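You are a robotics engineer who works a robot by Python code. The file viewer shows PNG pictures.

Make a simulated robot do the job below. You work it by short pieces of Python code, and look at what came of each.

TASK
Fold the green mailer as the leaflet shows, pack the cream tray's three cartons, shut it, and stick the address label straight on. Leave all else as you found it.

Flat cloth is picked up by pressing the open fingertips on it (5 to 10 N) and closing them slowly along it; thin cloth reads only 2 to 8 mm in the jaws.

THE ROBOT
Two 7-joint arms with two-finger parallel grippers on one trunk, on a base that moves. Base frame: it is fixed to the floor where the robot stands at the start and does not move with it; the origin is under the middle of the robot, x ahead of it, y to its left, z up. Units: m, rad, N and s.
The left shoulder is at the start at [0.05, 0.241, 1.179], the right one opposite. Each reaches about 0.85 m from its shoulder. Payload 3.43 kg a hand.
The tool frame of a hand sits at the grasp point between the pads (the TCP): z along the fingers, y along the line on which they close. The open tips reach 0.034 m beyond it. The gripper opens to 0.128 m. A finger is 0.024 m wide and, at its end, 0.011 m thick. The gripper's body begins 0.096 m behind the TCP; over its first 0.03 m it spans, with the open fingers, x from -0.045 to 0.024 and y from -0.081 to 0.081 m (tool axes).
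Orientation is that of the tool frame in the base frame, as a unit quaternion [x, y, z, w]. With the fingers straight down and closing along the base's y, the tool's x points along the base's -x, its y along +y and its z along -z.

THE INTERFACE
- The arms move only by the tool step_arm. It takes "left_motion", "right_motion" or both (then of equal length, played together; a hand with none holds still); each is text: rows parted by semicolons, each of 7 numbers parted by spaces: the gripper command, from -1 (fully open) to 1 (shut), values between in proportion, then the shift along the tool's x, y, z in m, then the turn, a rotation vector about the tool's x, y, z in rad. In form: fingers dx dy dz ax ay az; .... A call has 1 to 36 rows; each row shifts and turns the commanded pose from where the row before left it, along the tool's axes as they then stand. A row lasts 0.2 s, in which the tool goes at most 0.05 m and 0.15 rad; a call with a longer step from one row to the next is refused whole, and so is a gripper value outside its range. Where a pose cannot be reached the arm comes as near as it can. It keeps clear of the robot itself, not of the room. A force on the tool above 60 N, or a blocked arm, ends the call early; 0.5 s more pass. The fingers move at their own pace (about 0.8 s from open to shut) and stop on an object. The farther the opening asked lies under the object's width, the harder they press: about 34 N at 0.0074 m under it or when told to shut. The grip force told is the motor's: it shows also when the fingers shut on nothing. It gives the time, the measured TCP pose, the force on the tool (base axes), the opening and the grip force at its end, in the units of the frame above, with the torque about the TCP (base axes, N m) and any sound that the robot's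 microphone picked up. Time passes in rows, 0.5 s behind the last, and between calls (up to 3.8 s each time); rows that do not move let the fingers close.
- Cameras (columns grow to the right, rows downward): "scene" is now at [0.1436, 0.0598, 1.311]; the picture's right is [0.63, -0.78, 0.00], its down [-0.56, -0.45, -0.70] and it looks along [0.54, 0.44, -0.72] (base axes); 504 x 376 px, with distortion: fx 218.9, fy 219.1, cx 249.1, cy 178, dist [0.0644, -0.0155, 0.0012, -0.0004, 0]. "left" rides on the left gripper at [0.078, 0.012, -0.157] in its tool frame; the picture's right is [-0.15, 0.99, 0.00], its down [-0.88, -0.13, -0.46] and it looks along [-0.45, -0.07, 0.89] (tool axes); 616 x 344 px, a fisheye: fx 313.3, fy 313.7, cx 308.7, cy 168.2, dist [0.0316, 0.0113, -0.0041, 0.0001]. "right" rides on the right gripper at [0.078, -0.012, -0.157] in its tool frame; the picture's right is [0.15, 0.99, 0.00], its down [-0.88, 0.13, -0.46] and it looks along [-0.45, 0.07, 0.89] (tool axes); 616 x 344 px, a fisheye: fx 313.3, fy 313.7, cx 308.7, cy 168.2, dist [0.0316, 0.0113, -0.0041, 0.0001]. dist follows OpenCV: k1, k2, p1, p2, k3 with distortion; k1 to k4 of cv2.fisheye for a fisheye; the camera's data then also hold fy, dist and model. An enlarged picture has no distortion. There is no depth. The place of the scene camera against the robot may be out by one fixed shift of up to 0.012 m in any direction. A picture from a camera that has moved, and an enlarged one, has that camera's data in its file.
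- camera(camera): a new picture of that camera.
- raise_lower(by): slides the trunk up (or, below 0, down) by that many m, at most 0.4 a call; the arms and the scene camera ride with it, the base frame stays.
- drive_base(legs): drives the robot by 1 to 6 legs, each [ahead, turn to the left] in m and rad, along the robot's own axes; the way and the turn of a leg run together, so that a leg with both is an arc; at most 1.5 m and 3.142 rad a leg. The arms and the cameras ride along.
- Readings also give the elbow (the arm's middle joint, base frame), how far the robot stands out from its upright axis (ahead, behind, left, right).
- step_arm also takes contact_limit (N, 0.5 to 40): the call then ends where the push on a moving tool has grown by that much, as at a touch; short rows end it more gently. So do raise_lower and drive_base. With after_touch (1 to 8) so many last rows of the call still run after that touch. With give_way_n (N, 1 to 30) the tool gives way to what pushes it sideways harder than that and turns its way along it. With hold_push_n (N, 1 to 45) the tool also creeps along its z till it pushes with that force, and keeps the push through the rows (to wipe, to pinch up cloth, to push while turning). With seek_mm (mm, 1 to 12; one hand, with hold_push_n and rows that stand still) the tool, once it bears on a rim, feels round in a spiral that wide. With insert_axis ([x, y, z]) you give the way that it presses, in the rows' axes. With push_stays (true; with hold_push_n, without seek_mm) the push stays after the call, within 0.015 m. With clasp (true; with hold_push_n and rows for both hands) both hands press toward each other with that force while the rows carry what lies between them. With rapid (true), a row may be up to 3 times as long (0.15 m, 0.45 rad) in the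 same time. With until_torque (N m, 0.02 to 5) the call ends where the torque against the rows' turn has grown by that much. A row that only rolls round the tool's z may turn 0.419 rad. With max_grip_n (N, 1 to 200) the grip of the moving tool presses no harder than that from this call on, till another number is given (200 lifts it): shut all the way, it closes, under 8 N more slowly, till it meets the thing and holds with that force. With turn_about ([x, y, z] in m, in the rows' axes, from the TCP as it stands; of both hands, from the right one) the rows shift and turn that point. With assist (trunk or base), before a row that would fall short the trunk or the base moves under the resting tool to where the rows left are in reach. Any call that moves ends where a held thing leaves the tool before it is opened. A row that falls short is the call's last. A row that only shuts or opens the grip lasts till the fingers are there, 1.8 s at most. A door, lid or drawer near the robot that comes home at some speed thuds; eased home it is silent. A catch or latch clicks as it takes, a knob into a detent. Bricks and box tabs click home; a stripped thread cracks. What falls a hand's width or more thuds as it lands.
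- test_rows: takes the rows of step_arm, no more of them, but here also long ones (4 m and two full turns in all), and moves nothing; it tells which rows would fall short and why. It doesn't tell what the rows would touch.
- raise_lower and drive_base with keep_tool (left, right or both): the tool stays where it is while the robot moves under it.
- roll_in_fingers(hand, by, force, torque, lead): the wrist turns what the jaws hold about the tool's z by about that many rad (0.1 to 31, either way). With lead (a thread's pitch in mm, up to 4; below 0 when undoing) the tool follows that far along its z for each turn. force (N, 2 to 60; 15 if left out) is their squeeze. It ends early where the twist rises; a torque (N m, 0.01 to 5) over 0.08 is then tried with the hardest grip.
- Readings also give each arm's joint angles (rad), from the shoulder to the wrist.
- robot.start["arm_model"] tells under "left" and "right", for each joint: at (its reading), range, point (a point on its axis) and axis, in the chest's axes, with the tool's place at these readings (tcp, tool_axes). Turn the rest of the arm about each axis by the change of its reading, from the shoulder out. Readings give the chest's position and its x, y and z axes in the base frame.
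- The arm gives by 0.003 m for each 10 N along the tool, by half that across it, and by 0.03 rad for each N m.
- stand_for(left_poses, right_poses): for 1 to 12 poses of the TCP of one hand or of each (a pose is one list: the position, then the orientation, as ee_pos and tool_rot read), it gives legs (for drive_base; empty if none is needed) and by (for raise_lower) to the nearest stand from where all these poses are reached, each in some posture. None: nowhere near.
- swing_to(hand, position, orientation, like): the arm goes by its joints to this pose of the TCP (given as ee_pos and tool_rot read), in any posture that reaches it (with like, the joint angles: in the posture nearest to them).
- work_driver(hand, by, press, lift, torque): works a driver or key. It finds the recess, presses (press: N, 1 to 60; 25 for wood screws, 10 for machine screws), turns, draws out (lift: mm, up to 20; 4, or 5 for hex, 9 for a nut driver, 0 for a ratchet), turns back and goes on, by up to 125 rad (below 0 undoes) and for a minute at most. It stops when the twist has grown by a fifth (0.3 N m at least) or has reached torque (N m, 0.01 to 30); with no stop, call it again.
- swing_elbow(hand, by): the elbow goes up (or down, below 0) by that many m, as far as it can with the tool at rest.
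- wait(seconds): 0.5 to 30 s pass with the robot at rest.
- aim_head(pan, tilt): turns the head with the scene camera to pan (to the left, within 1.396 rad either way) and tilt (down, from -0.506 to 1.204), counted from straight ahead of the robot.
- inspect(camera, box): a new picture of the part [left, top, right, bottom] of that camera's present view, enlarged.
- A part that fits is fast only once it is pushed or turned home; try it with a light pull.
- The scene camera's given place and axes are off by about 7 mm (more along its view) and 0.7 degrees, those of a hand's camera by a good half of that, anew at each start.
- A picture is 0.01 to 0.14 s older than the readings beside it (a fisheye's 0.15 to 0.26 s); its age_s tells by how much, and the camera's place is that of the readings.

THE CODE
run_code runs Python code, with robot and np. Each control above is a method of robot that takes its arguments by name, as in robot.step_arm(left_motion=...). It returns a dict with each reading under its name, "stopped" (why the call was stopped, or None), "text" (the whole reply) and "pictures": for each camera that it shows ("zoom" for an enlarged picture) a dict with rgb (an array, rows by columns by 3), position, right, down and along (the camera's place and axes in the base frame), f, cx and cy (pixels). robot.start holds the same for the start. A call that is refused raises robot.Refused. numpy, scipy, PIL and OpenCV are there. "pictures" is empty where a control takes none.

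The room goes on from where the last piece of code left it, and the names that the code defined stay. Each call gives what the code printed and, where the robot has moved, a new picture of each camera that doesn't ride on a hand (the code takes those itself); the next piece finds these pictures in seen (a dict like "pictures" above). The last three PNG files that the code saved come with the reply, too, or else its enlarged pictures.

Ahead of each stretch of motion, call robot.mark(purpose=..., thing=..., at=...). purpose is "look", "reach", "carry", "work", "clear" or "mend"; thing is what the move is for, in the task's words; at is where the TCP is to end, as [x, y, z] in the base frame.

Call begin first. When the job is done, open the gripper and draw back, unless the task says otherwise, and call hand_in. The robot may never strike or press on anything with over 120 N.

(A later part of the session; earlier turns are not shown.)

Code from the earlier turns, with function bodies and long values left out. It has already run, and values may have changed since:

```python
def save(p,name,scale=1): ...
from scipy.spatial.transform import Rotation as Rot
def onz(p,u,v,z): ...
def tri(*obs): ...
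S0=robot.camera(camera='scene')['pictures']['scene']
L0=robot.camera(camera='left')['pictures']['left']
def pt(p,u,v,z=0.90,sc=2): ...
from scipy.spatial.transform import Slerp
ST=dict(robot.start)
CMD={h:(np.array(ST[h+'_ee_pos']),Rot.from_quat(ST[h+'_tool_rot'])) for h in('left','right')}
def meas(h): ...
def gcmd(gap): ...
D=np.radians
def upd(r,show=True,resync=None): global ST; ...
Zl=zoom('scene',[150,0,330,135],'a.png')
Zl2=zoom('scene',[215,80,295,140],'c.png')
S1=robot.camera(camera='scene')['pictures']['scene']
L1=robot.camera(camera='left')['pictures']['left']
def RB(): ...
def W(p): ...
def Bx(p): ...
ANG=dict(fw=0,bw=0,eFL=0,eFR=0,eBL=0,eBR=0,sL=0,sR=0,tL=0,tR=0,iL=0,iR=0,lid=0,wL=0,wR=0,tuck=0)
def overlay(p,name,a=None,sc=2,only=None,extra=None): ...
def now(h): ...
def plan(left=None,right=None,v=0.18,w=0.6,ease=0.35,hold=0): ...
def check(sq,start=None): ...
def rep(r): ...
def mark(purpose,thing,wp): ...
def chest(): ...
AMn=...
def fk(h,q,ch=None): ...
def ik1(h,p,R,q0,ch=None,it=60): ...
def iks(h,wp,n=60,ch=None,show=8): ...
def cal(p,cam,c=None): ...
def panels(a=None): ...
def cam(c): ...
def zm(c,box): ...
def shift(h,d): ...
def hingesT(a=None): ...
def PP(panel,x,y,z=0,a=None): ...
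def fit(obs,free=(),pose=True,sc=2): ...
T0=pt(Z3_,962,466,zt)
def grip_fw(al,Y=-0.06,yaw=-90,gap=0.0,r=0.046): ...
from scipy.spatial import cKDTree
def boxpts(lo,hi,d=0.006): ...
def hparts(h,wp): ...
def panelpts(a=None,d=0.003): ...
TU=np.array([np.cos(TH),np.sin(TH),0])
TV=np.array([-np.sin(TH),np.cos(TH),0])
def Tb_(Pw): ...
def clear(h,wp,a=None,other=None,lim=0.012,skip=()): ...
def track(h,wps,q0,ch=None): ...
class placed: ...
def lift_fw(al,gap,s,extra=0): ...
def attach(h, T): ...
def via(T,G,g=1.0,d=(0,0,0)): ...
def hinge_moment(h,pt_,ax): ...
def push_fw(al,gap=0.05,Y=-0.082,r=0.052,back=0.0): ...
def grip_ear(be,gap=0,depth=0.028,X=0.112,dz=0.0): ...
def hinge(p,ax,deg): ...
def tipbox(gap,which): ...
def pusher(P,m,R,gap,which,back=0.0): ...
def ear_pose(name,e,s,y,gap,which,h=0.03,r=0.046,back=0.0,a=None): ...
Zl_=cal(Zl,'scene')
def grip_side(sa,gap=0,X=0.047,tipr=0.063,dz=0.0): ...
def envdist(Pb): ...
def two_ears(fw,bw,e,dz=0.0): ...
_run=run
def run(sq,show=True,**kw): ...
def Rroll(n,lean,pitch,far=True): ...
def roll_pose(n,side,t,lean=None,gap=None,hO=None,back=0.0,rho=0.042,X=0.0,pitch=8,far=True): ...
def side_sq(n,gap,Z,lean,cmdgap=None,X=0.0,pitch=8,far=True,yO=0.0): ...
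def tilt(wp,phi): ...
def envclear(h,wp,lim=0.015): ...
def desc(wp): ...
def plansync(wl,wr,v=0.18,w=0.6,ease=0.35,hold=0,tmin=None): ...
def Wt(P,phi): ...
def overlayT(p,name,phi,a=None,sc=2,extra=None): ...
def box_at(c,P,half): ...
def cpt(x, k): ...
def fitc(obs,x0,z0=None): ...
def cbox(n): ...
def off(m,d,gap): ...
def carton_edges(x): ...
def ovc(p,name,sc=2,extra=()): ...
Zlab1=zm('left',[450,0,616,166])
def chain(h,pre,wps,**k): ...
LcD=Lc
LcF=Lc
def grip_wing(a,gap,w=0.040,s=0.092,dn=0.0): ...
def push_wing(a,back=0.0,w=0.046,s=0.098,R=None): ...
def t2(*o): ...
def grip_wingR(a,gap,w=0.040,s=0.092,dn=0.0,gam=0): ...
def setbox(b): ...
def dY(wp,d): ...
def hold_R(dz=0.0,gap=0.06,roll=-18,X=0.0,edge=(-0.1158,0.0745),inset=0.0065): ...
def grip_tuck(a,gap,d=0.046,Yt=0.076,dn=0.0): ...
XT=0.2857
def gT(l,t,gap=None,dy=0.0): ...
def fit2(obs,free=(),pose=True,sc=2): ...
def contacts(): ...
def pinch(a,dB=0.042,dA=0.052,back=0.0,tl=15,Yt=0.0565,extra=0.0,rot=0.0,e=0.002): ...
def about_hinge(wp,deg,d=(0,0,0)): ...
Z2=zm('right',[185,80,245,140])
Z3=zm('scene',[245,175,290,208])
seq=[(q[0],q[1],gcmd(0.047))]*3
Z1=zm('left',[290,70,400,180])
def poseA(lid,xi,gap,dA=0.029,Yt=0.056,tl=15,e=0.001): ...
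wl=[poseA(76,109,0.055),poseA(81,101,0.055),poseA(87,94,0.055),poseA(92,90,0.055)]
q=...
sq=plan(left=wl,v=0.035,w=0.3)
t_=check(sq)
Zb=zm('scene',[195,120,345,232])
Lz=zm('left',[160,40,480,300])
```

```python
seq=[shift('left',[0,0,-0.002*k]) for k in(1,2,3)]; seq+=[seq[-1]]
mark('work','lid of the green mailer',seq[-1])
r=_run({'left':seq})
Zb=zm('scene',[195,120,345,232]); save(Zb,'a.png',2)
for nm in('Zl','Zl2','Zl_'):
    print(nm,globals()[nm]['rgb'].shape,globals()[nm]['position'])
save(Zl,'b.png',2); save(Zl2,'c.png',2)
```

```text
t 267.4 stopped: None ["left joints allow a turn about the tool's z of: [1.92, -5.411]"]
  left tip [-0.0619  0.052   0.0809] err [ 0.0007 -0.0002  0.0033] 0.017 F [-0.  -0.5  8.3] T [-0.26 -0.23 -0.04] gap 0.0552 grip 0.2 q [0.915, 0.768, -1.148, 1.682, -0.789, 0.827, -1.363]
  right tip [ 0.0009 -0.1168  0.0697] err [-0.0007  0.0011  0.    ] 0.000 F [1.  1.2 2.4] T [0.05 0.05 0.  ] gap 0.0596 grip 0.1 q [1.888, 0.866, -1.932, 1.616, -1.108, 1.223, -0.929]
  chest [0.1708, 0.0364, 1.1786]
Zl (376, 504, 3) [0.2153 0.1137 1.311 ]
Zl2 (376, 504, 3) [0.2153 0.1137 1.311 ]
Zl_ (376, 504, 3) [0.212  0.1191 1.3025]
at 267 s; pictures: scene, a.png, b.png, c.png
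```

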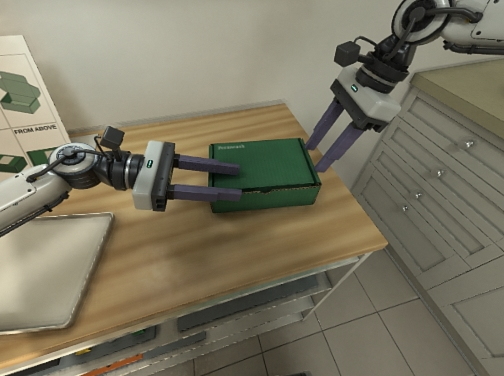

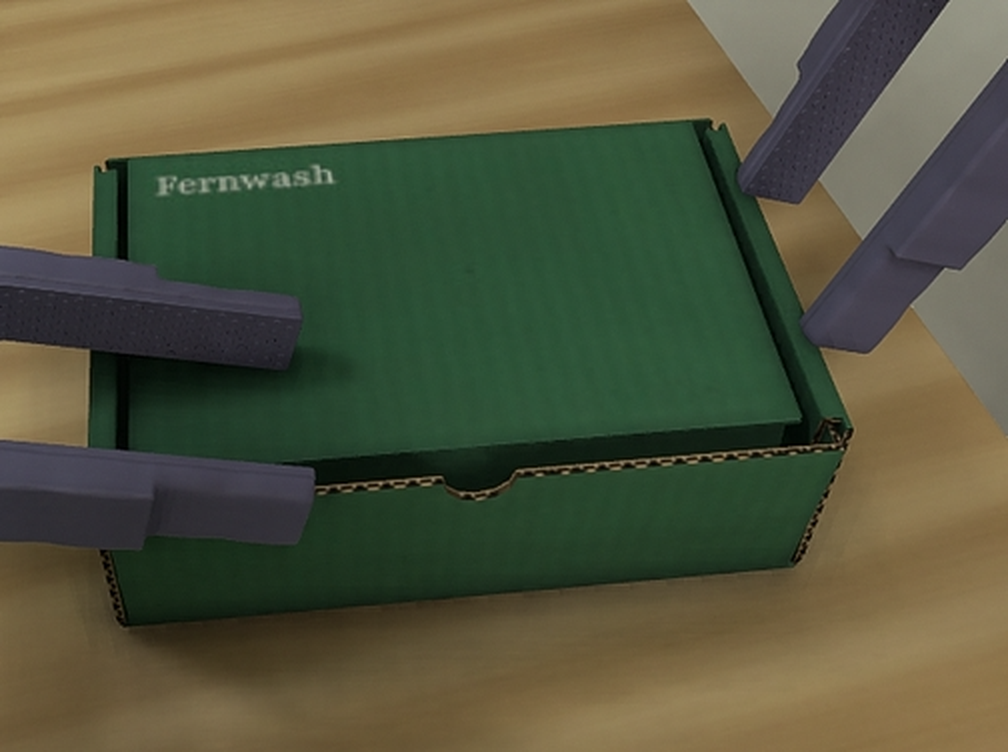

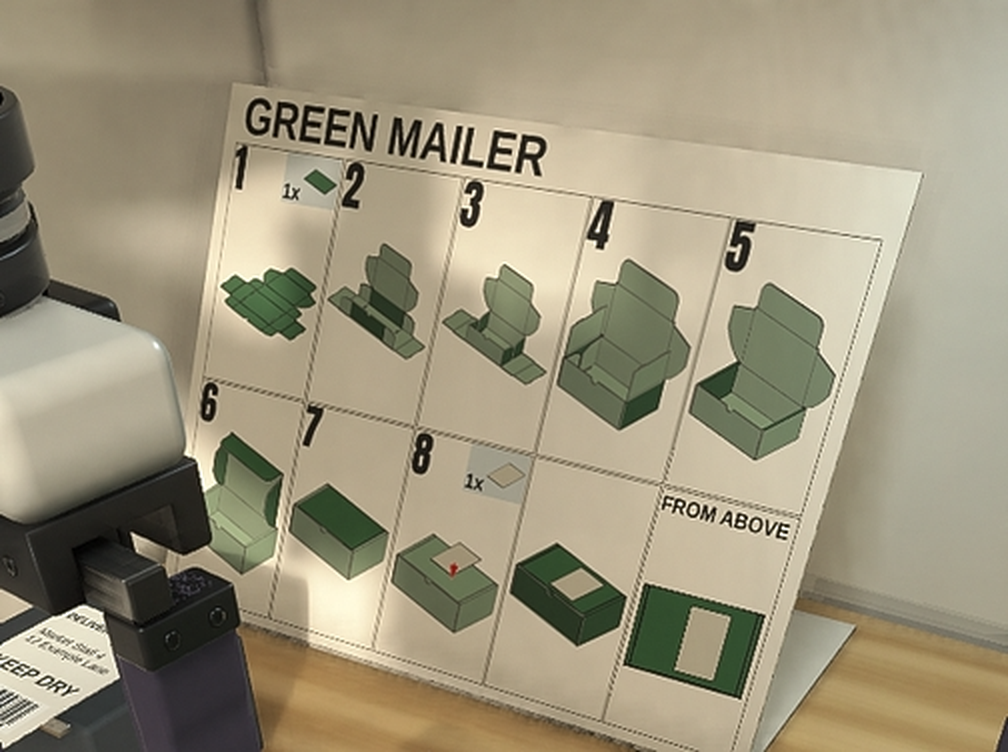

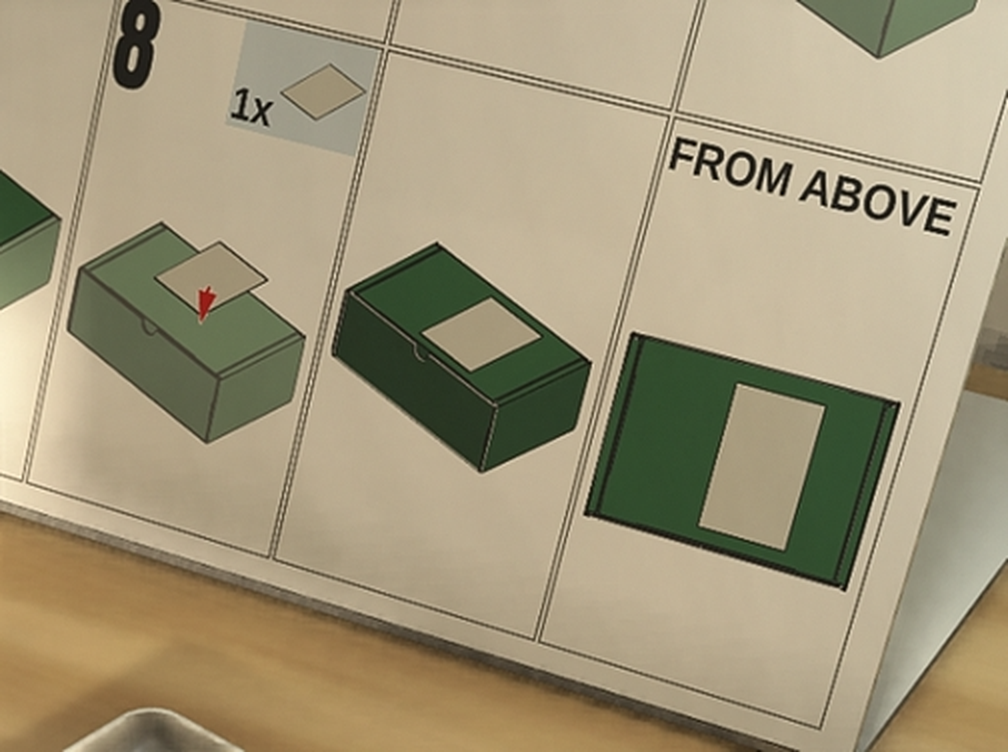

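```python
save(Zl_,'a.png',2)
ims=[globals()[n] for n in('S0','L0','L1','S1')]
print([(n,globals()[n]['position']) for n in('S0','L0','L1','S1','Za','Zb_','Za_','Z3_')])
save(L0,'b.png',2); save(S0,'c.png',2)
```

```text
[('S0', array([0.1436, 0.0598, 1.311 ])), ('L0', array([0.2135, 0.3807, 1.2235])), ('L1', array([0.1871, 0.4411, 1.2225])), ('S1', array([0.2153, 0.1137, 1.311 ])), ('Za', array([0.1436, 0.0598, 1.311 ])), ('Zb_', array([0.142 , 0.0659, 1.3025])), ('Za_', array([0.142 , 0.0659, 1.3025])), ('Z3_', array([0.2541, 0.0567, 1.2978]))]
at 267 s; pictures: a.png, b.png, c.png
```

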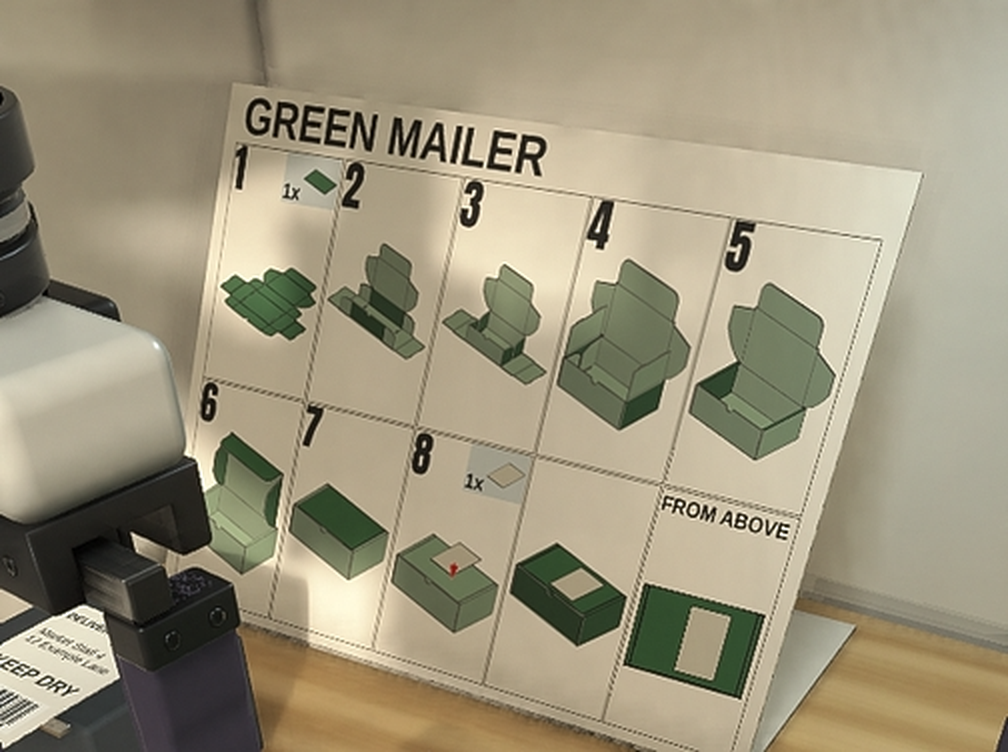

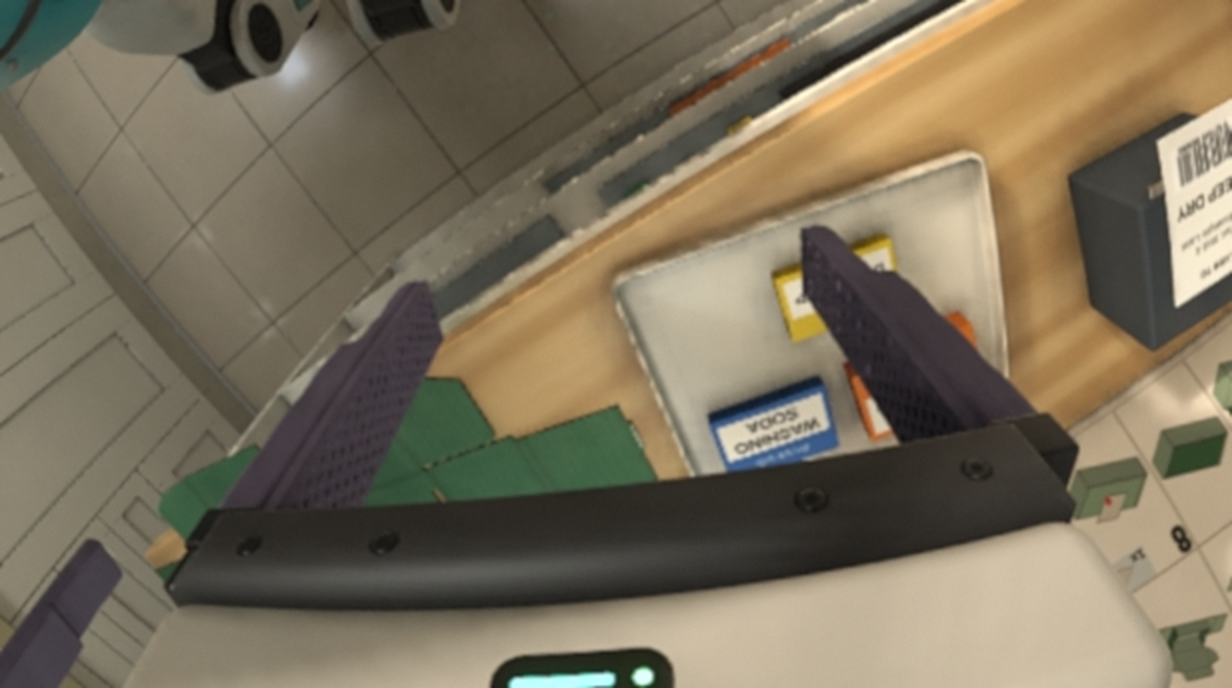

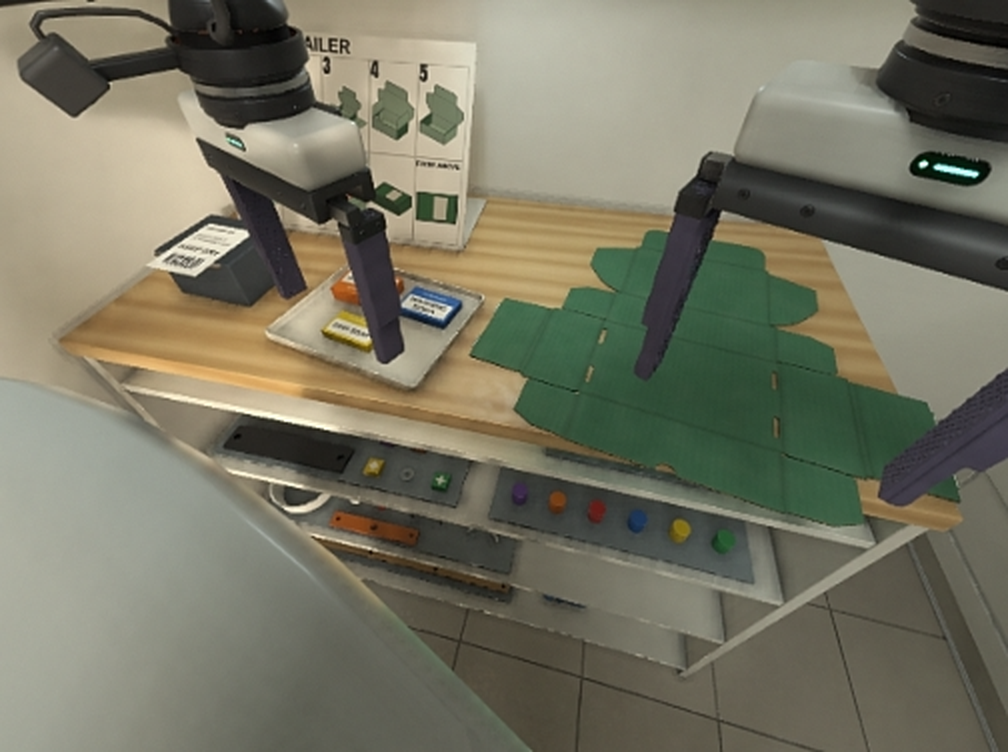

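```python
L0c=cal(L0,'left'); S0c=cal(S0,'scene'); L1c=cal(L1,'left')
def tw(*o):
    P,e=tri(*[(p,(u+.5)/s-.5,(v+.5)/s-.5) for p,u,v,s in o]); return P,Tb_(P)[0],np.round(np.array(e)*1000,1)
print('label far right',tw((Zlab1,334,631,1.5),(L0c,1176,306,2),(LcF,1176,306,2))[0:0], tw((Zlab1,334,631,1.5),(L0c,1176,306,2)))
print('label near right',tw((L0c,1156,141,2),(S0c,196,276,2)))
print('label far left',tw((Zlab1,699,562,1.5),(S0c,222,218,2)))
print('printer far right top',tw((Zlab1,222,747,1.5),(L0c,1154,350,2),(LcD,1150,510,2)))
print('printer near right bottom',tw((Zlab1,93,288,1.5),(L0c,1070,177,2),(LcD,1066,187,2)))
print('printer far right bottom',tw((Zlab1,75,665,1.5),(L0c,1090,303,2),(LcD,1056,412,2)))
print('table front-left',Tb_(pt(S0c,57,342,0.8805)),'table left edge',Tb_(onz(Zlab1,690/1.5,760/1.5,0.8805)))
save(L1,'a.png',2); save(S1,'b.png',2)
```

```text
label far right () (array([0.383 , 0.7155, 0.9573]), array([0.1974, 0.8743, 0.0765]), array([0., 0.]))
label near right (array([0.2778, 0.6746, 0.9548]), array([0.0847, 0.8818, 0.074 ]), array([0.1, 0.1]))
label far left (array([0.3599, 0.7511, 0.9789]), array([0.1916, 0.9164, 0.0981]), array([5.2, 5.2]))
printer far right top (array([0.4144, 0.7074, 0.954 ]), array([0.2225, 0.8537, 0.0732]), array([0.2, 0.8, 0.7]))
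printer near right bottom (array([0.3157, 0.6674, 0.8842]), array([0.1161, 0.8592, 0.0034]), array([0.3, 1.5, 1.7]))
printer far right bottom (array([0.414 , 0.7063, 0.8826]), array([0.2216, 0.8529, 0.0018]), array([0.8, 0.6, 0.5]))
table front-left [[-0.0043  1.0565 -0.0003]] table left edge [[ 0.3137  1.0597 -0.0003]]
at 267 s; pictures: a.png, b.png
```

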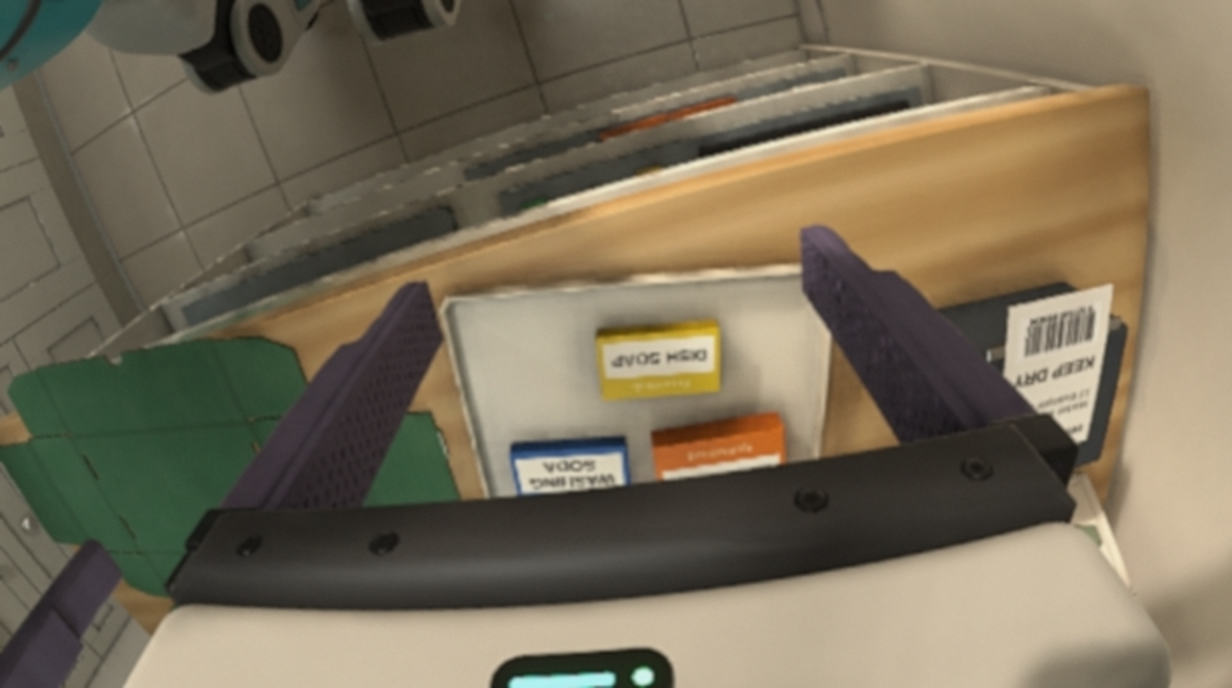

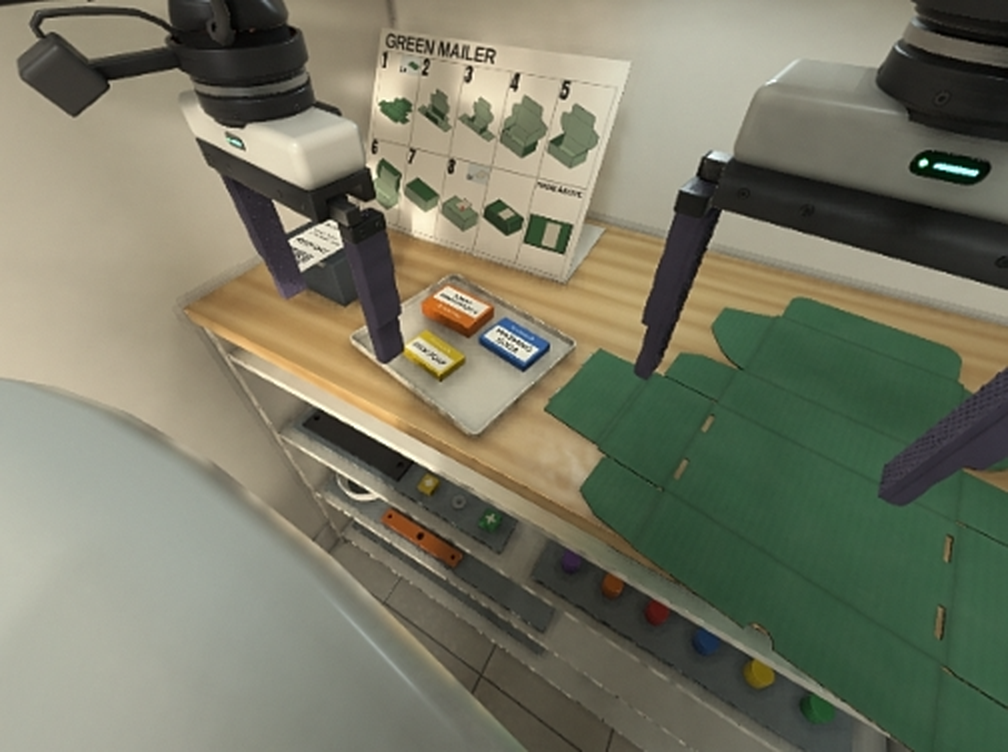

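```python
FRc=tw((Zlab1,334,631,1.5),(L0c,1176,306,2))[0]
print('near right',tw((L0c,1156,141,2),(L1c,1007,306,2),(S0c,196,276,2))); print('near left',tw((L1c,1113,284,2),(S0c,148,265,2)))
zl=0.9565
nr=np.mean([pt(L0c,1156,141,zl),pt(L1c,1007,306,zl)],0); nl=pt(L1c,1113,284,zl); fr=onz(Zlab1,334.5/1.5-.5,631.5/1.5-.5,zl); fl=onz(Zlab1,699.5/1.5-.5,562.5/1.5-.5,zl)
print(nr,nl,fr,fl,np.linalg.norm(nr-fr),np.linalg.norm(nl-fl),np.linalg.norm(nr-nl),np.linalg.norm(fr-fl))
eL=(fr+fl-nr-nl); eL/=np.linalg.norm(eL); print('heading',np.degrees(np.arctan2(eL[1],eL[0])),np.degrees(np.arctan2(*(fl-fr)[[1,0]]))-90)
NC=(nr+nl)/2
for nm,(u,v) in{'bar front r':(352,166),'bar back r':(347,218),'bar front l':(920,34),'bar back l':(920,84)}.items():
    P=onz(Zlab1,u/1.5,v/1.5,zl-0.001); print(nm,'along label from near edge %.4f'%((P-NC)@eL),'side %.4f'%((P-NC)@np.cross([0,0,1],eL)))
P=tw((Zlab1,93,288,1.5),(L0c,1070,177,2),(LcD,1066,187,2))[0]; print('front face',(P-NC)@eL)
def Rlab(e,pitch=0):
    z=e*np.cos(D(pitch))+np.array([0,0,-1.])*np.sin(D(pitch)); x=np.cross(e,[0,0,1.]); return Rot.from_matrix(np.stack([x,np.cross(z,x),z],1))
Rp_=Rlab(eL); pick=(NC+eL*(0.021-0.034),Rp_,gcmd(0.02))
eB=RB().apply([1,0,0]); Rb_=Rlab(eB,11); place=(W([-0.031,-0.02,0.09])-Rb_.apply([0,0,.034]),Rb_,1.0)
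ch0=chest()
for back in(0,0.1,0.18):
    ch=(ch0[0]-back*np.array([np.cos(.295),np.sin(.295),0]),ch0[1])
    for nm,wp in(('pick',pick),('place',place)):
        print(back,nm); o=iks('left',wp,n=40,ch=ch,show=0)
        for m,q,e in o[:4]:
            pts=fk('left',q,ch)[2]; print('   %.2f'%m,np.round(q,2),'elbow tbl',np.round(Tb_(pts[3])[0],2))
```

```text
near right (array([0.2762, 0.6705, 0.9571]), array([0.0816, 0.8787, 0.0763]), array([1.4, 1.7, 0.5]))
near left (array([0.2497, 0.7421, 0.9565]), array([0.0879, 0.9548, 0.0757]), array([1.4, 1.4]))
[0.2761 0.6713 0.9565] [0.2483 0.7421 0.9565] [0.3831 0.7162 0.9565] [0.3555 0.7873 0.9565] 0.11600894631068165 0.11636166356152337 0.07610459927910714 0.07622878935647169
heading 22.81657028154783 21.211798735814412
bar front r along label from near edge 0.0254 side -0.0478
bar back r along label from near edge 0.0335 side -0.0473
bar front l along label from near edge 0.0283 side 0.0455
bar back l along label from near edge 0.0359 side 0.0486
front face 0.03409992047084991
0 pick
   0.55 [-0.31  0.15  1.4   1.79  1.8  -1.2   0.31] elbow tbl [-0.28  0.66  0.01]
   0.52 [-0.03  0.13  1.59  1.79  1.57 -1.49  0.35] elbow tbl [-0.2   0.64 -0.01]
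   0.34 [ 0.98  2.02 -2.22  1.79 -1.78 -1.22 -1.46] elbow tbl [-0.26  0.88  0.36]
   0.28 [-0.87  0.35  1.04  1.79  2.53 -0.7  -0.1 ] elbow tbl [-0.39  0.73  0.11]
0 place
   0.31 [ 0.44 -0.1  -1.31  1.88  2.25  1.56 -0.48] elbow tbl [-0.07  0.51  0.02]
   0.28 [ 0.35 -0.12 -1.25  1.88 -0.95 -1.48  2.6 ] elbow tbl [-0.1   0.51  0.01]
   0.27 [ 0.34 -0.13 -1.24  1.88 -0.97 -1.47  2.59] elbow tbl [-0.1   0.51  0.01]
   0.00 [ 1.15 -0.09 -1.81  1.88 -0.23 -1.96 -3.  ] elbow tbl [0.07 0.49 0.17]
0.1 pick
   0.64 [-0.51  0.4   0.96  1.75  2.03 -0.65  0.23] elbow tbl [-0.4   0.75  0.05]
   0.61 [ 0.89  1.86 -1.95  1.75 -1.61 -1.05 -1.53] elbow tbl [-0.31  0.9   0.34]
   0.56 [ 0.01  0.16  1.31  1.75  1.47 -1.22  0.36] elbow tbl [-0.28  0.66 -0.01]
   0.47 [ 0.33  0.11  1.54  1.75  1.22 -1.54  0.29] elbow tbl [-0.19  0.64  0.01]
0.1 place
   0.29 [ 0.57 -0.11 -1.13  1.65  2.39  1.34 -0.46] elbow tbl [-0.13  0.52  0.05]
   0.26 [ 0.64 -0.08 -1.2   1.65 -0.69 -1.39  2.74] elbow tbl [-0.12  0.52  0.06]
   0.20 [ 1.4  -0.07 -1.92  1.65  0.03 -1.66 -2.8 ] elbow tbl [-0.    0.51  0.24]
   0.20 [ 0.72 -0.06 -1.27  1.65 -0.63 -1.44  2.81] elbow tbl [-0.1   0.53  0.07]
0.18 pick
   0.82 [ 0.84  1.71 -1.75  1.64 -1.51 -0.9  -1.58] elbow tbl [-0.35  0.92  0.31]
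   0.78 [ 0.89  1.71 -1.78  1.64  1.62  0.89  1.57] elbow tbl [-0.35  0.92  0.31]
   0.63 [ 0.07  0.23  1.09  1.64  1.41 -1.02  0.37] elbow tbl [-0.33  0.69  0.  ]
   0.54 [-0.61  1.86 -0.61  1.64 -1.26 -1.21 -1.51] elbow tbl [-0.28  0.9   0.35]
0.18 place
   0.25 [ 0.71 -0.15 -1.04  1.39  2.48  1.16 -0.41] elbow tbl [-0.18  0.51  0.07]
   0.22 [ 1.46 -0.09 -1.95  1.39  0.09 -1.39 -2.78] elbow tbl [-0.08  0.52  0.26]
   0.15 [ 0.83 -0.09 -1.19  1.39 -0.55 -1.24  2.85] elbow tbl [-0.15  0.53  0.1 ]
   0.13 [ 0.54 -0.27 -0.82  1.39  2.31  1.02 -0.58] elbow tbl [-0.23  0.49  0.05]
at 267 s; pictures: none, as the robot has not moved
```

```python
eL=np.array([np.cos(D(21.5)),np.sin(D(21.5)),0]); sL_=np.cross([0,0,1.],eL); NC=np.array([0.2622,0.7072,0.957])
def Rlab(e,pitch=0,side=1):
    z=e*np.cos(D(pitch))+np.array([0,0,-1.])*np.sin(D(pitch)); x=side*np.cross(e,[0,0,1.]); return Rot.from_matrix(np.stack([x,np.cross(z,x),z],1))
def tipW(p,R,gap): return (np.array(p,float)-R.apply([0,0,.034]),R,gcmd(gap))
def labpath(side,back):
    sh=back*np.array([np.cos(.295),np.sin(.295),0]); Rp_=Rlab(eL,0,side); Rb_=Rlab(eB,11,side); R0=CMD['left'][1]
    Sl=Slerp([0,1],Rot.concatenate([R0,Rp_])); S2=Slerp([0,1],Rot.concatenate([Rp_,Rb_]))
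    w1=[tipW(W([-0.06,0.07,0.12]),R0,.04),tipW(W([-0.08,0.25,0.16])+sh*.3,Sl(.3),.04),tipW([0.33,0.55,1.03]+sh*.7,Sl(.7),.03),tipW(NC-eL*0.045+sh,Rp_,.03),tipW(NC+eL*0.02+sh,Rp_,.03)]
    w2=[tipW(NC+eL*0.01+[0,0,.05]+sh,Rp_,0),tipW([0.40,0.50,1.03]+sh,S2(.3),0),tipW([0.55,0.27,1.03]+sh,S2(.7),0),tipW(W([-0.031,-0.02,0.11])+sh,Rb_,0),tipW(W([-0.031,-0.02,0.09])+sh,Rb_,0),tipW(W([-0.07,-0.02,0.097])+sh,Rb_,0)]
    return w1,w2
for side in(1,-1):
    for back in(0,0.1,0.18):
        w1,w2=labpath(side,back); s=plan(left=w1+w2,v=0.24,w=0.73)
        m,qs=track('left',s['left'],np.array(ST['left_joint angles']))
        print('side',side,'back',back,len(s['left']),'track',m,len(qs),check(s)[:400])
```

```text
side 1 back 0 45 track None 14 left hand would fall short: row 8, 9, 10, 11, 12, 13, 14, 15, 16, 17, 18, 19, 20, 21, 22, 23 (row 8: joint 2, 7 at its end (1 is at the shoulder); short by 0.01 m and 0.035 rad; the last pose is in reach with the trunk moved by 0.05 m; with assist the robot looks for a place from which the rows are in reach)
side 1 back 0.1 45 track None 17 left hand would fall short: row 10, 11, 12, 16, 17, 18, 19, 20, 21 (row 10: joint 2, 7 at its end (1 is at the shoulder); short by 0.046 m and 0.157 rad; another posture of the arm reaches the last pose; with assist the robot looks for a place from which the rows are in reach)
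side 1 back 0.18 45 track None 19 every row is in reach
side -1 back 0 47 track None 30 left hand would fall short: row 16, 17, 18, 19, 20, 21, 22, 23, 24 (row 16: joint 4 at its end (1 is at the shoulder); short by 0.025 m and 0.0 rad; no clear posture reaches the last pose from here; it does with the base -0.1 m ahead and 0.0 to the left; it does with the tool turned by [-0.07, 0.262, 0.0] rad about the base axes; with assist the robot looks for a place from which the rows are in r
side -1 back 0.1 47 track None 31 left hand would fall short: row 17, 18, 19, 20, 21, 22, 23, 24 (row 17: joint 4 at its end (1 is at the shoulder); short by 0.041 m and 0.017 rad; another posture of the arm reaches the last pose; with assist the robot looks for a place from which the rows are in reach)
side -1 back 0.18 47 track None 35 left hand would fall short: row 20, 21, 22, 23, 24 (row 20: joint 5, 7 at its end (1 is at the shoulder); short by 0.048 m and 0.035 rad; another posture of the arm reaches the last pose; with assist the robot looks for a place from which the rows are in reach)
at 267 s; pictures: scene
```

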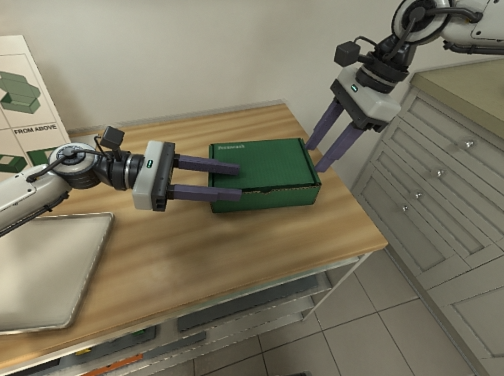

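```python
print(AMn['left']['rg'].T)
R0=CMD['left'][1]; pl=Bx(meas('left')[0]+meas('left')[1].apply([0,0,.034])); pr=Bx(meas('right')[0]+meas('right')[1].apply([0,0,.034]))
wl=[tipW(W(pl+[0,0,0.012]),R0,.055),tipW(W(pl+[0.0,0.02,0.045]),R0,.04),tipW(W(pl+[0.0,0.05,0.065]),R0,.032)]
R1=CMD['right'][1]
wr=[tipW(W(pr+[0,-0.002,0.012]),R1,.06),tipW(W(pr+[0.015,-0.012,0.04]),R1,.05),tipW(W(pr+[0.04,-0.025,0.06]),R1,.036)]
sq=plansync(wl,wr,v=0.12); t_=check(sq); print(len(sq['left']),t_); assert 'every row' in t_
mark('clear','green mailer',wl[-1])
r=run(sq)
Zshut=zm('scene',[195,120,345,232]); save(Zshut,'a.png',2); LzS=zm('left',[140,40,460,320]); save(LzS,'l.png',1.5); RzS=cam('right'); save(RzS,'r.png',2)
```

```text
[[-1.1519 -0.4014 -2.5656  0.0349 -2.8623 -2.0071 -3.002 ]
 [ 2.9671  2.5656  2.5656  2.5133  2.8623  2.0071  3.002 ]]
6 every row is in reach
t 269.1 stopped: None ["left joints allow a turn about the tool's z of: [1.92, -5.236]", "right joints allow a turn about the tool's z of: [4.189, -1.92]"]
  left tip [-0.0611  0.1003  0.1459] err [ 0.0006 -0.0017 -0.    ] 0.005 F [-0.1  0.1 -0.2] T [0.03 0.   0.02] gap 0.0324 grip 0.1 q [1.005, 0.901, -1.073, 1.74, -0.726, 0.942, -1.257]
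  right tip [ 0.0407 -0.1423  0.13  ] err [ 0.     -0.0004  0.0004] 0.004 F [ 0.2  0.  -0.5] T [0.01 0.02 0.01] gap 0.0359 grip 0.0 q [1.93, 0.798, -1.862, 1.367, -1.035, 1.41, -1.054]
  chest [0.1716, 0.0364, 1.1791]
at 269 s; pictures: scene, a.png, l.png, r.png
```

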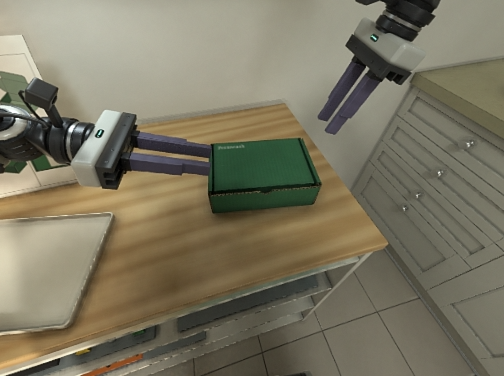

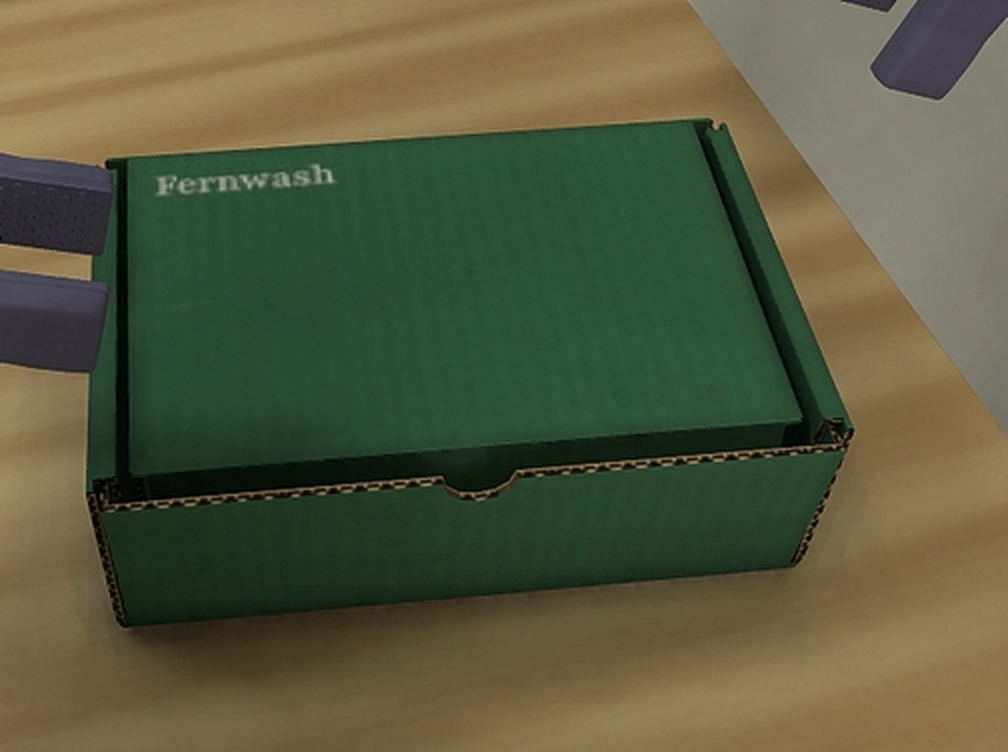

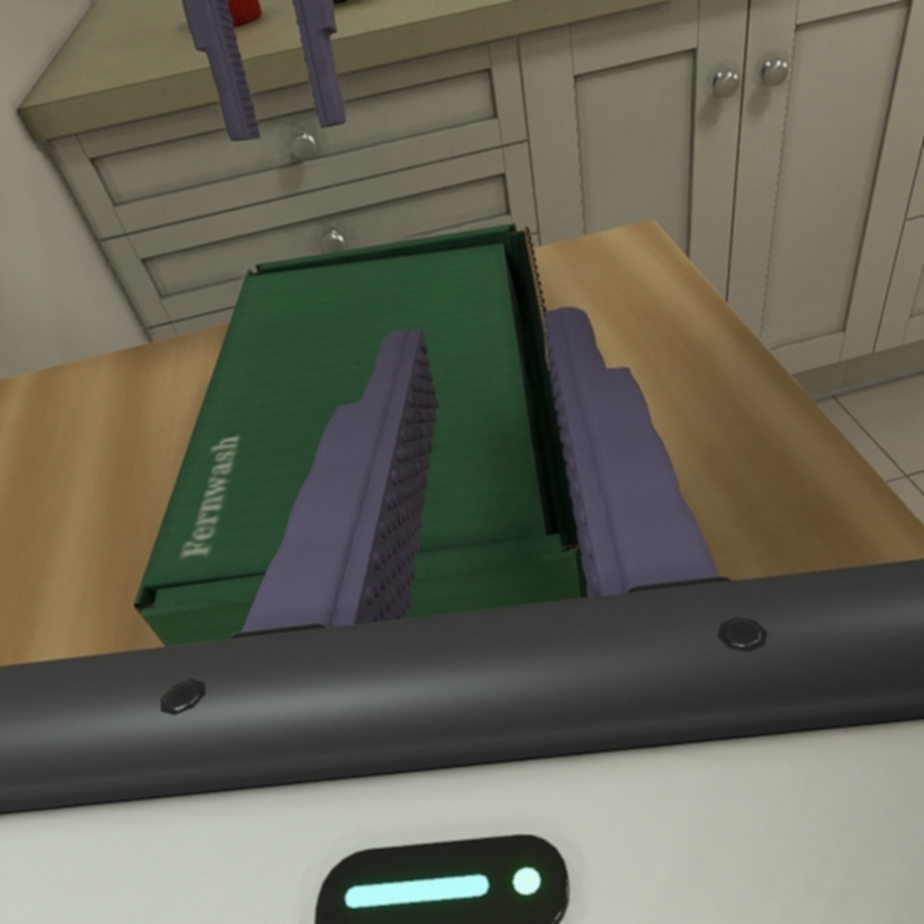

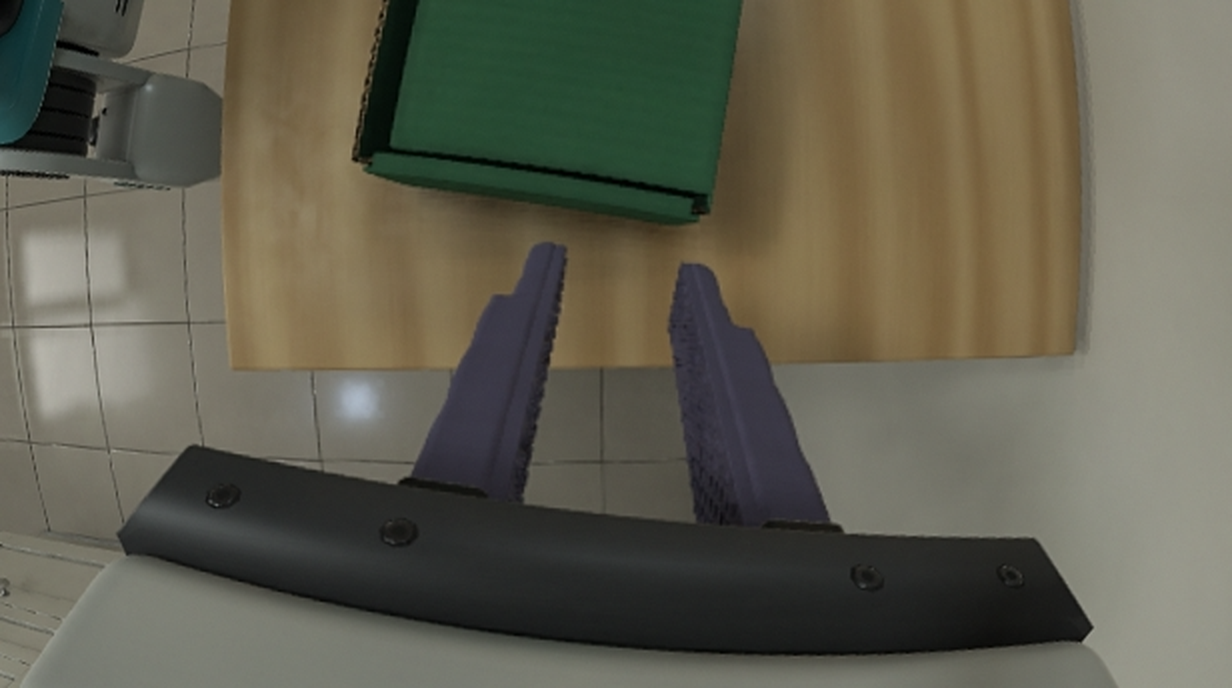

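```python
def tb(*o):
    P,e=tri(*[(p,(u+.5)/s-.5,(v+.5)/s-.5) for p,u,v,s in o]); print(P,Bx(P),np.round(np.array(e)*1000,1)); return P
cFL=tb((Zshut,129,473,2),(LzS,548,533,1.5)); cFR=tb((Zshut,802,421,2),(LzS,503,244,1.5),(RzS,392,146,2)); cBL=tb((Zshut,128,158,2),(LzS,159,588,1.5)); cBR=tb((Zshut,694,123,2),(LzS,256,274,1.5),(RzS,697,193,2))
e=(cBL+cBR-cFL-cFR); s_=(cFL+cBL-cFR-cBR); print('heading',np.degrees(np.arctan2(e[1],e[0])),np.degrees(np.arctan2(s_[1],s_[0]))-90,np.linalg.norm(e)/2,np.linalg.norm(s_)/2,(cFL+cFR+cBL+cBR)/4)
back=0.18; sh=back*np.array([np.cos(.295),np.sin(.295),0]); ch=(chest()[0]-sh,chest()[1])
Rp_=Rlab(eL); prepick=tipW(NC-eL*0.035,Rp_,0.032)
qP,_=ik1('left',prepick[0],prepick[1],np.array([0.84,1.71,-1.75,1.64,-1.51,-0.9,-1.58]),ch); print(qP)
q0=np.array(ST['left_joint angles'])
def fkwp(h,q,ch=None,g=0.5):
    p,R,pts,_=fk(h,q,ch); return (p,Rot.from_matrix(R),g),pts
DISP=cKDTree(np.array([NC+eL*a_+sL_*b_+[0,0,-c_] for a_ in np.arange(0.026,0.145,.006) for b_ in np.arange(-.065,.066,.006) for c_ in np.arange(0,.076,.0075)]+[NC+eL*a_+sL_*b_ for a_ in np.arange(0,0.03,.004) for b_ in np.arange(-.038,.039,.004)]))
def roomclear(h,wp,lim=0.05):
    o=envclear(h,wp,lim)
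    for k,v in hparts(h,wp).items():
        d=DISP.query(W(v))[0].min(); w_=1.065-Tb_(W(v))[:,1].max()
        if d<lim: o.append('%s-disp %.0f'%(k,d*1000))
        if w_<lim: o.append('%s-wall %.0f'%(k,w_*1000))
    return [x for x in o if 'cartons' not in x]
for f in np.linspace(0,1,11):
    wp,pts=fkwp('left',q0+f*(qP-q0),ch); print('%.1f'%f,np.round(Tb_(wp[0]+wp[1].apply([0,0,.034]))[0],3),np.round(wp[1].apply([0,0,1]),2),roomclear('left',wp),np.round(Tb_(pts[3])[0],2))
```

```text
[0.5852 0.1923 0.952 ] [-0.0718  0.1031  0.0692] [1.4 1.4]
[ 0.6405 -0.0068  0.9486] [-0.0654 -0.1034  0.0658] [1.3 1.8 0.8]
[0.7173 0.2284 0.9549] [0.065  0.1068 0.0721] [3.9 3.9]
[0.7713 0.0283 0.955 ] [ 0.07   -0.1004  0.0722] [2.7 2.1 1.4]
heading 15.168300727437702 15.324094318705733 0.1362624593721892 0.20691973790588972 [0.6786 0.1105 0.9526]
[ 0.7857  1.8081 -1.825   1.7209 -1.5857 -1.0335 -1.5248]
0.0 [-0.01   0.336  0.146] [ 0.24 -0.94 -0.26] [] [-0.17  0.81  0.2 ]
0.1 [0.047 0.37  0.095] [ 0.45 -0.83 -0.34] [] [-0.18  0.83  0.2 ]
0.2 [0.097 0.423 0.048] [ 0.62 -0.67 -0.41] ['body-tray 41', 'f+-table 33', 'f--table 40'] [-0.2   0.85  0.21]
0.3 [0.134 0.49  0.012] [ 0.75 -0.48 -0.46] ['body-table 9', 'body-tray 0', 'wrist-tray 38', 'f+-table 0', 'f+-tray 13', 'f--table 6', 'f--tray 10'] [-0.22  0.87  0.22]
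0.4 [ 0.159  0.565 -0.013] [ 0.83 -0.28 -0.47] ['body-table 0', 'body-tray 0', 'wrist-table 34', 'wrist-tray 17', 'f+-table 0', 'f+-tray 0', 'f--table 0', 'f--tray 0'] [-0.25  0.88  0.23]
0.5 [ 0.169  0.643 -0.025] [ 0.89 -0.09 -0.45] ['body-table 0', 'body-tray 0', 'wrist-table 18', 'wrist-tray 19', 'f+-table 0', 'f+-tray 0', 'f--table 0', 'f--tray 0'] [-0.27  0.89  0.25]
0.6 [ 0.166  0.719 -0.023] [ 0.92  0.08 -0.4 ] ['body-table 0', 'body-tray 0', 'wrist-table 9', 'wrist-tray 47', 'f+-table 0', 'f+-tray 0', 'f--table 0', 'f--tray 0', 'body-disp 20'] [-0.29  0.9   0.26]
0.7 [ 0.151  0.786 -0.01 ] [ 0.93  0.21 -0.31] ['body-table 0', 'body-tray 35', 'wrist-table 24', 'f+-table 0', 'f+-tray 0', 'f--table 0', 'f--tray 5', 'body-disp 20', 'f--disp 29'] [-0.31  0.91  0.28]
0.8 [0.126 0.843 0.013] [ 0.93  0.3  -0.21] ['body-table 5', 'f+-table 0', 'f+-tray 35', 'f--table 24', 'f+-disp 4', 'f--disp 1'] [-0.33  0.91  0.3 ]
0.9 [0.091 0.888 0.042] [ 0.93  0.35 -0.11] ['body-table 41', 'f+-table 11', 'f+-disp 19', 'f--disp 5'] [-0.35  0.92  0.31]
1.0 [0.05  0.92  0.076] [ 0.93  0.37 -0.  ] ['f+-table 42', 'f+-disp 39', 'f--disp 39'] [-0.37  0.91  0.33]
at 269 s; pictures: none, as the robot has not moved
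```

```python
LIDC=(cFL+cFR+cBL+cBR)/4; LIDH=D(15.25)
robot.mark(purpose='reach',thing='address label on its dispenser',at=[float(x) for x in meas('left')[0]-sh])
r=robot.drive_base(legs=[[-0.18,0.0]]); upd(r,False)
for h in('left','right'): CMD[h]=meas(h)
rep(r); print(ST['robot x, y, heading'])
def TW(u,v,z): return T0+TU*u+TV*v+np.array([0,0,z])
print(TW(0.05,0.92,0.076),NC-eL*0.035)
R0=CMD['left'][1]; Sl=Slerp([0,1],Rot.concatenate([R0,Rp_]))
def wayout(fs):
    return [tipW(TW(0.05,0.47,0.135),Sl(fs[0]),.032),tipW(TW(0.075,0.66,0.12),Sl(fs[1]),.032),tipW(TW(0.052,0.84,0.092),Sl(fs[2]),.032),tipW(NC-eL*0.04,Rp_,0.032)]
for fs in((.25,.55,.86),(.3,.62,.9),(.18,.45,.8)):
    s=plan(left=wayout(fs),v=0.22,w=0.65); m,qs=track('left',s['left'],np.array(ST['left_joint angles']))
    print(fs,len(s['left']),m,len(qs),check(s)[:300]); print(np.round(np.array(qs)[::2],2))
    print([roomclear('left',q,0.035) for q in s['left']])
```

```text
t 270.8 stopped: None []
  left tip [-0.2402  0.09    0.145 ] err [0. 0. 0.] 0.000 F [-0.  -0.5  0.3] T [0.   0.   0.02] gap 0.0324 grip 0.0 q [1.005, 0.899, -1.073, 1.74, -0.726, 0.942, -1.257]
  right tip [-0.139  -0.152   0.1294] err [0. 0. 0.] 0.000 F [0.6 0.3 0. ] T [-0.02 -0.03  0.01] gap 0.0359 grip 0.2 q [1.932, 0.798, -1.862, 1.368, -1.035, 1.408, -1.051]
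  chest [0.0003, -0.0152, 1.1792]
[0.0019, -0.0131, 0.295]
[0.2301 0.6945 0.9568] [0.2296 0.6944 0.957 ]
(0.25, 0.55, 0.86) 18 None 17 every row is in reach
[[ 1.01  0.94 -1.07  1.76 -0.75  0.93 -1.26]
 [ 1.01  1.12 -1.04  1.84 -0.83  0.87 -1.3 ]
 [ 0.97  1.31 -1.01  1.92 -0.89  0.77 -1.39]
 [ 0.89  1.53 -1.    1.98 -0.85  0.62 -1.58]
 [ 0.86  1.75 -1.11  2.03 -0.62  0.41 -1.97]
 [ 1.12  1.88 -1.48  2.06 -0.32  0.26 -2.47]
 [ 1.58  2.03 -1.96  2.05 -0.18  0.2  -2.91]
 [ 2.03  2.26 -2.27  1.96 -0.43  0.25 -3.  ]
 [ 2.45  2.56 -2.31  1.78 -0.83  0.46 -3.  ]]
[[], [], [], [], [], [], [], [], [], [], [], [], [], [], [], ['f+-disp 35'], [], []]
(0.3, 0.62, 0.9) 18 None 16 every row is in reach
[[ 1.01  0.93 -1.07  1.76 -0.75  0.92 -1.25]
 [ 1.03  1.11 -1.06  1.88 -0.87  0.83 -1.25]
 [ 1.01  1.29 -1.06  1.98 -0.98  0.71 -1.28]
 [ 0.96  1.49 -1.06  2.07 -1.05  0.56 -1.36]
 [ 0.9   1.7  -1.12  2.14 -1.    0.33 -1.58]
 [ 1.13  1.85 -1.47  2.16 -0.75  0.13 -2.04]
 [ 1.69  2.02 -2.03  2.14 -0.69  0.09 -2.43]
 [ 2.12  2.32 -2.32  2.02 -0.78  0.21 -2.72]]
[[], [], [], [], [], [], [], [], [], [], [], [], [], [], [], ['f+-disp 34'], [], []]
(0.18, 0.45, 0.8) 18 None 17 every row is in reach
[[ 1.01  0.94 -1.06  1.74 -0.74  0.95 -1.27]
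 [ 0.99  1.13 -1.01  1.76 -0.76  0.96 -1.37]
 [ 0.93  1.32 -0.96  1.78 -0.76  0.91 -1.53]
 [ 0.81  1.57 -0.95  1.83 -0.63  0.77 -1.82]
 [ 0.79  1.79 -1.1   1.87 -0.35  0.58 -2.25]
 [ 1.01  1.91 -1.44  1.92 -0.06  0.44 -2.74]
 [ 1.54  2.04 -1.93  1.92 -0.08  0.35 -3.  ]
 [ 2.05  2.26 -2.25  1.87 -0.43  0.35 -3.  ]
 [ 2.46  2.56 -2.31  1.76 -0.83  0.48 -3.  ]]
[[], [], [], [], [], [], [], [], [], [], [], [], [], [], ['f+-disp 35'], [], [], []]
at 271 s; pictures: scene
```

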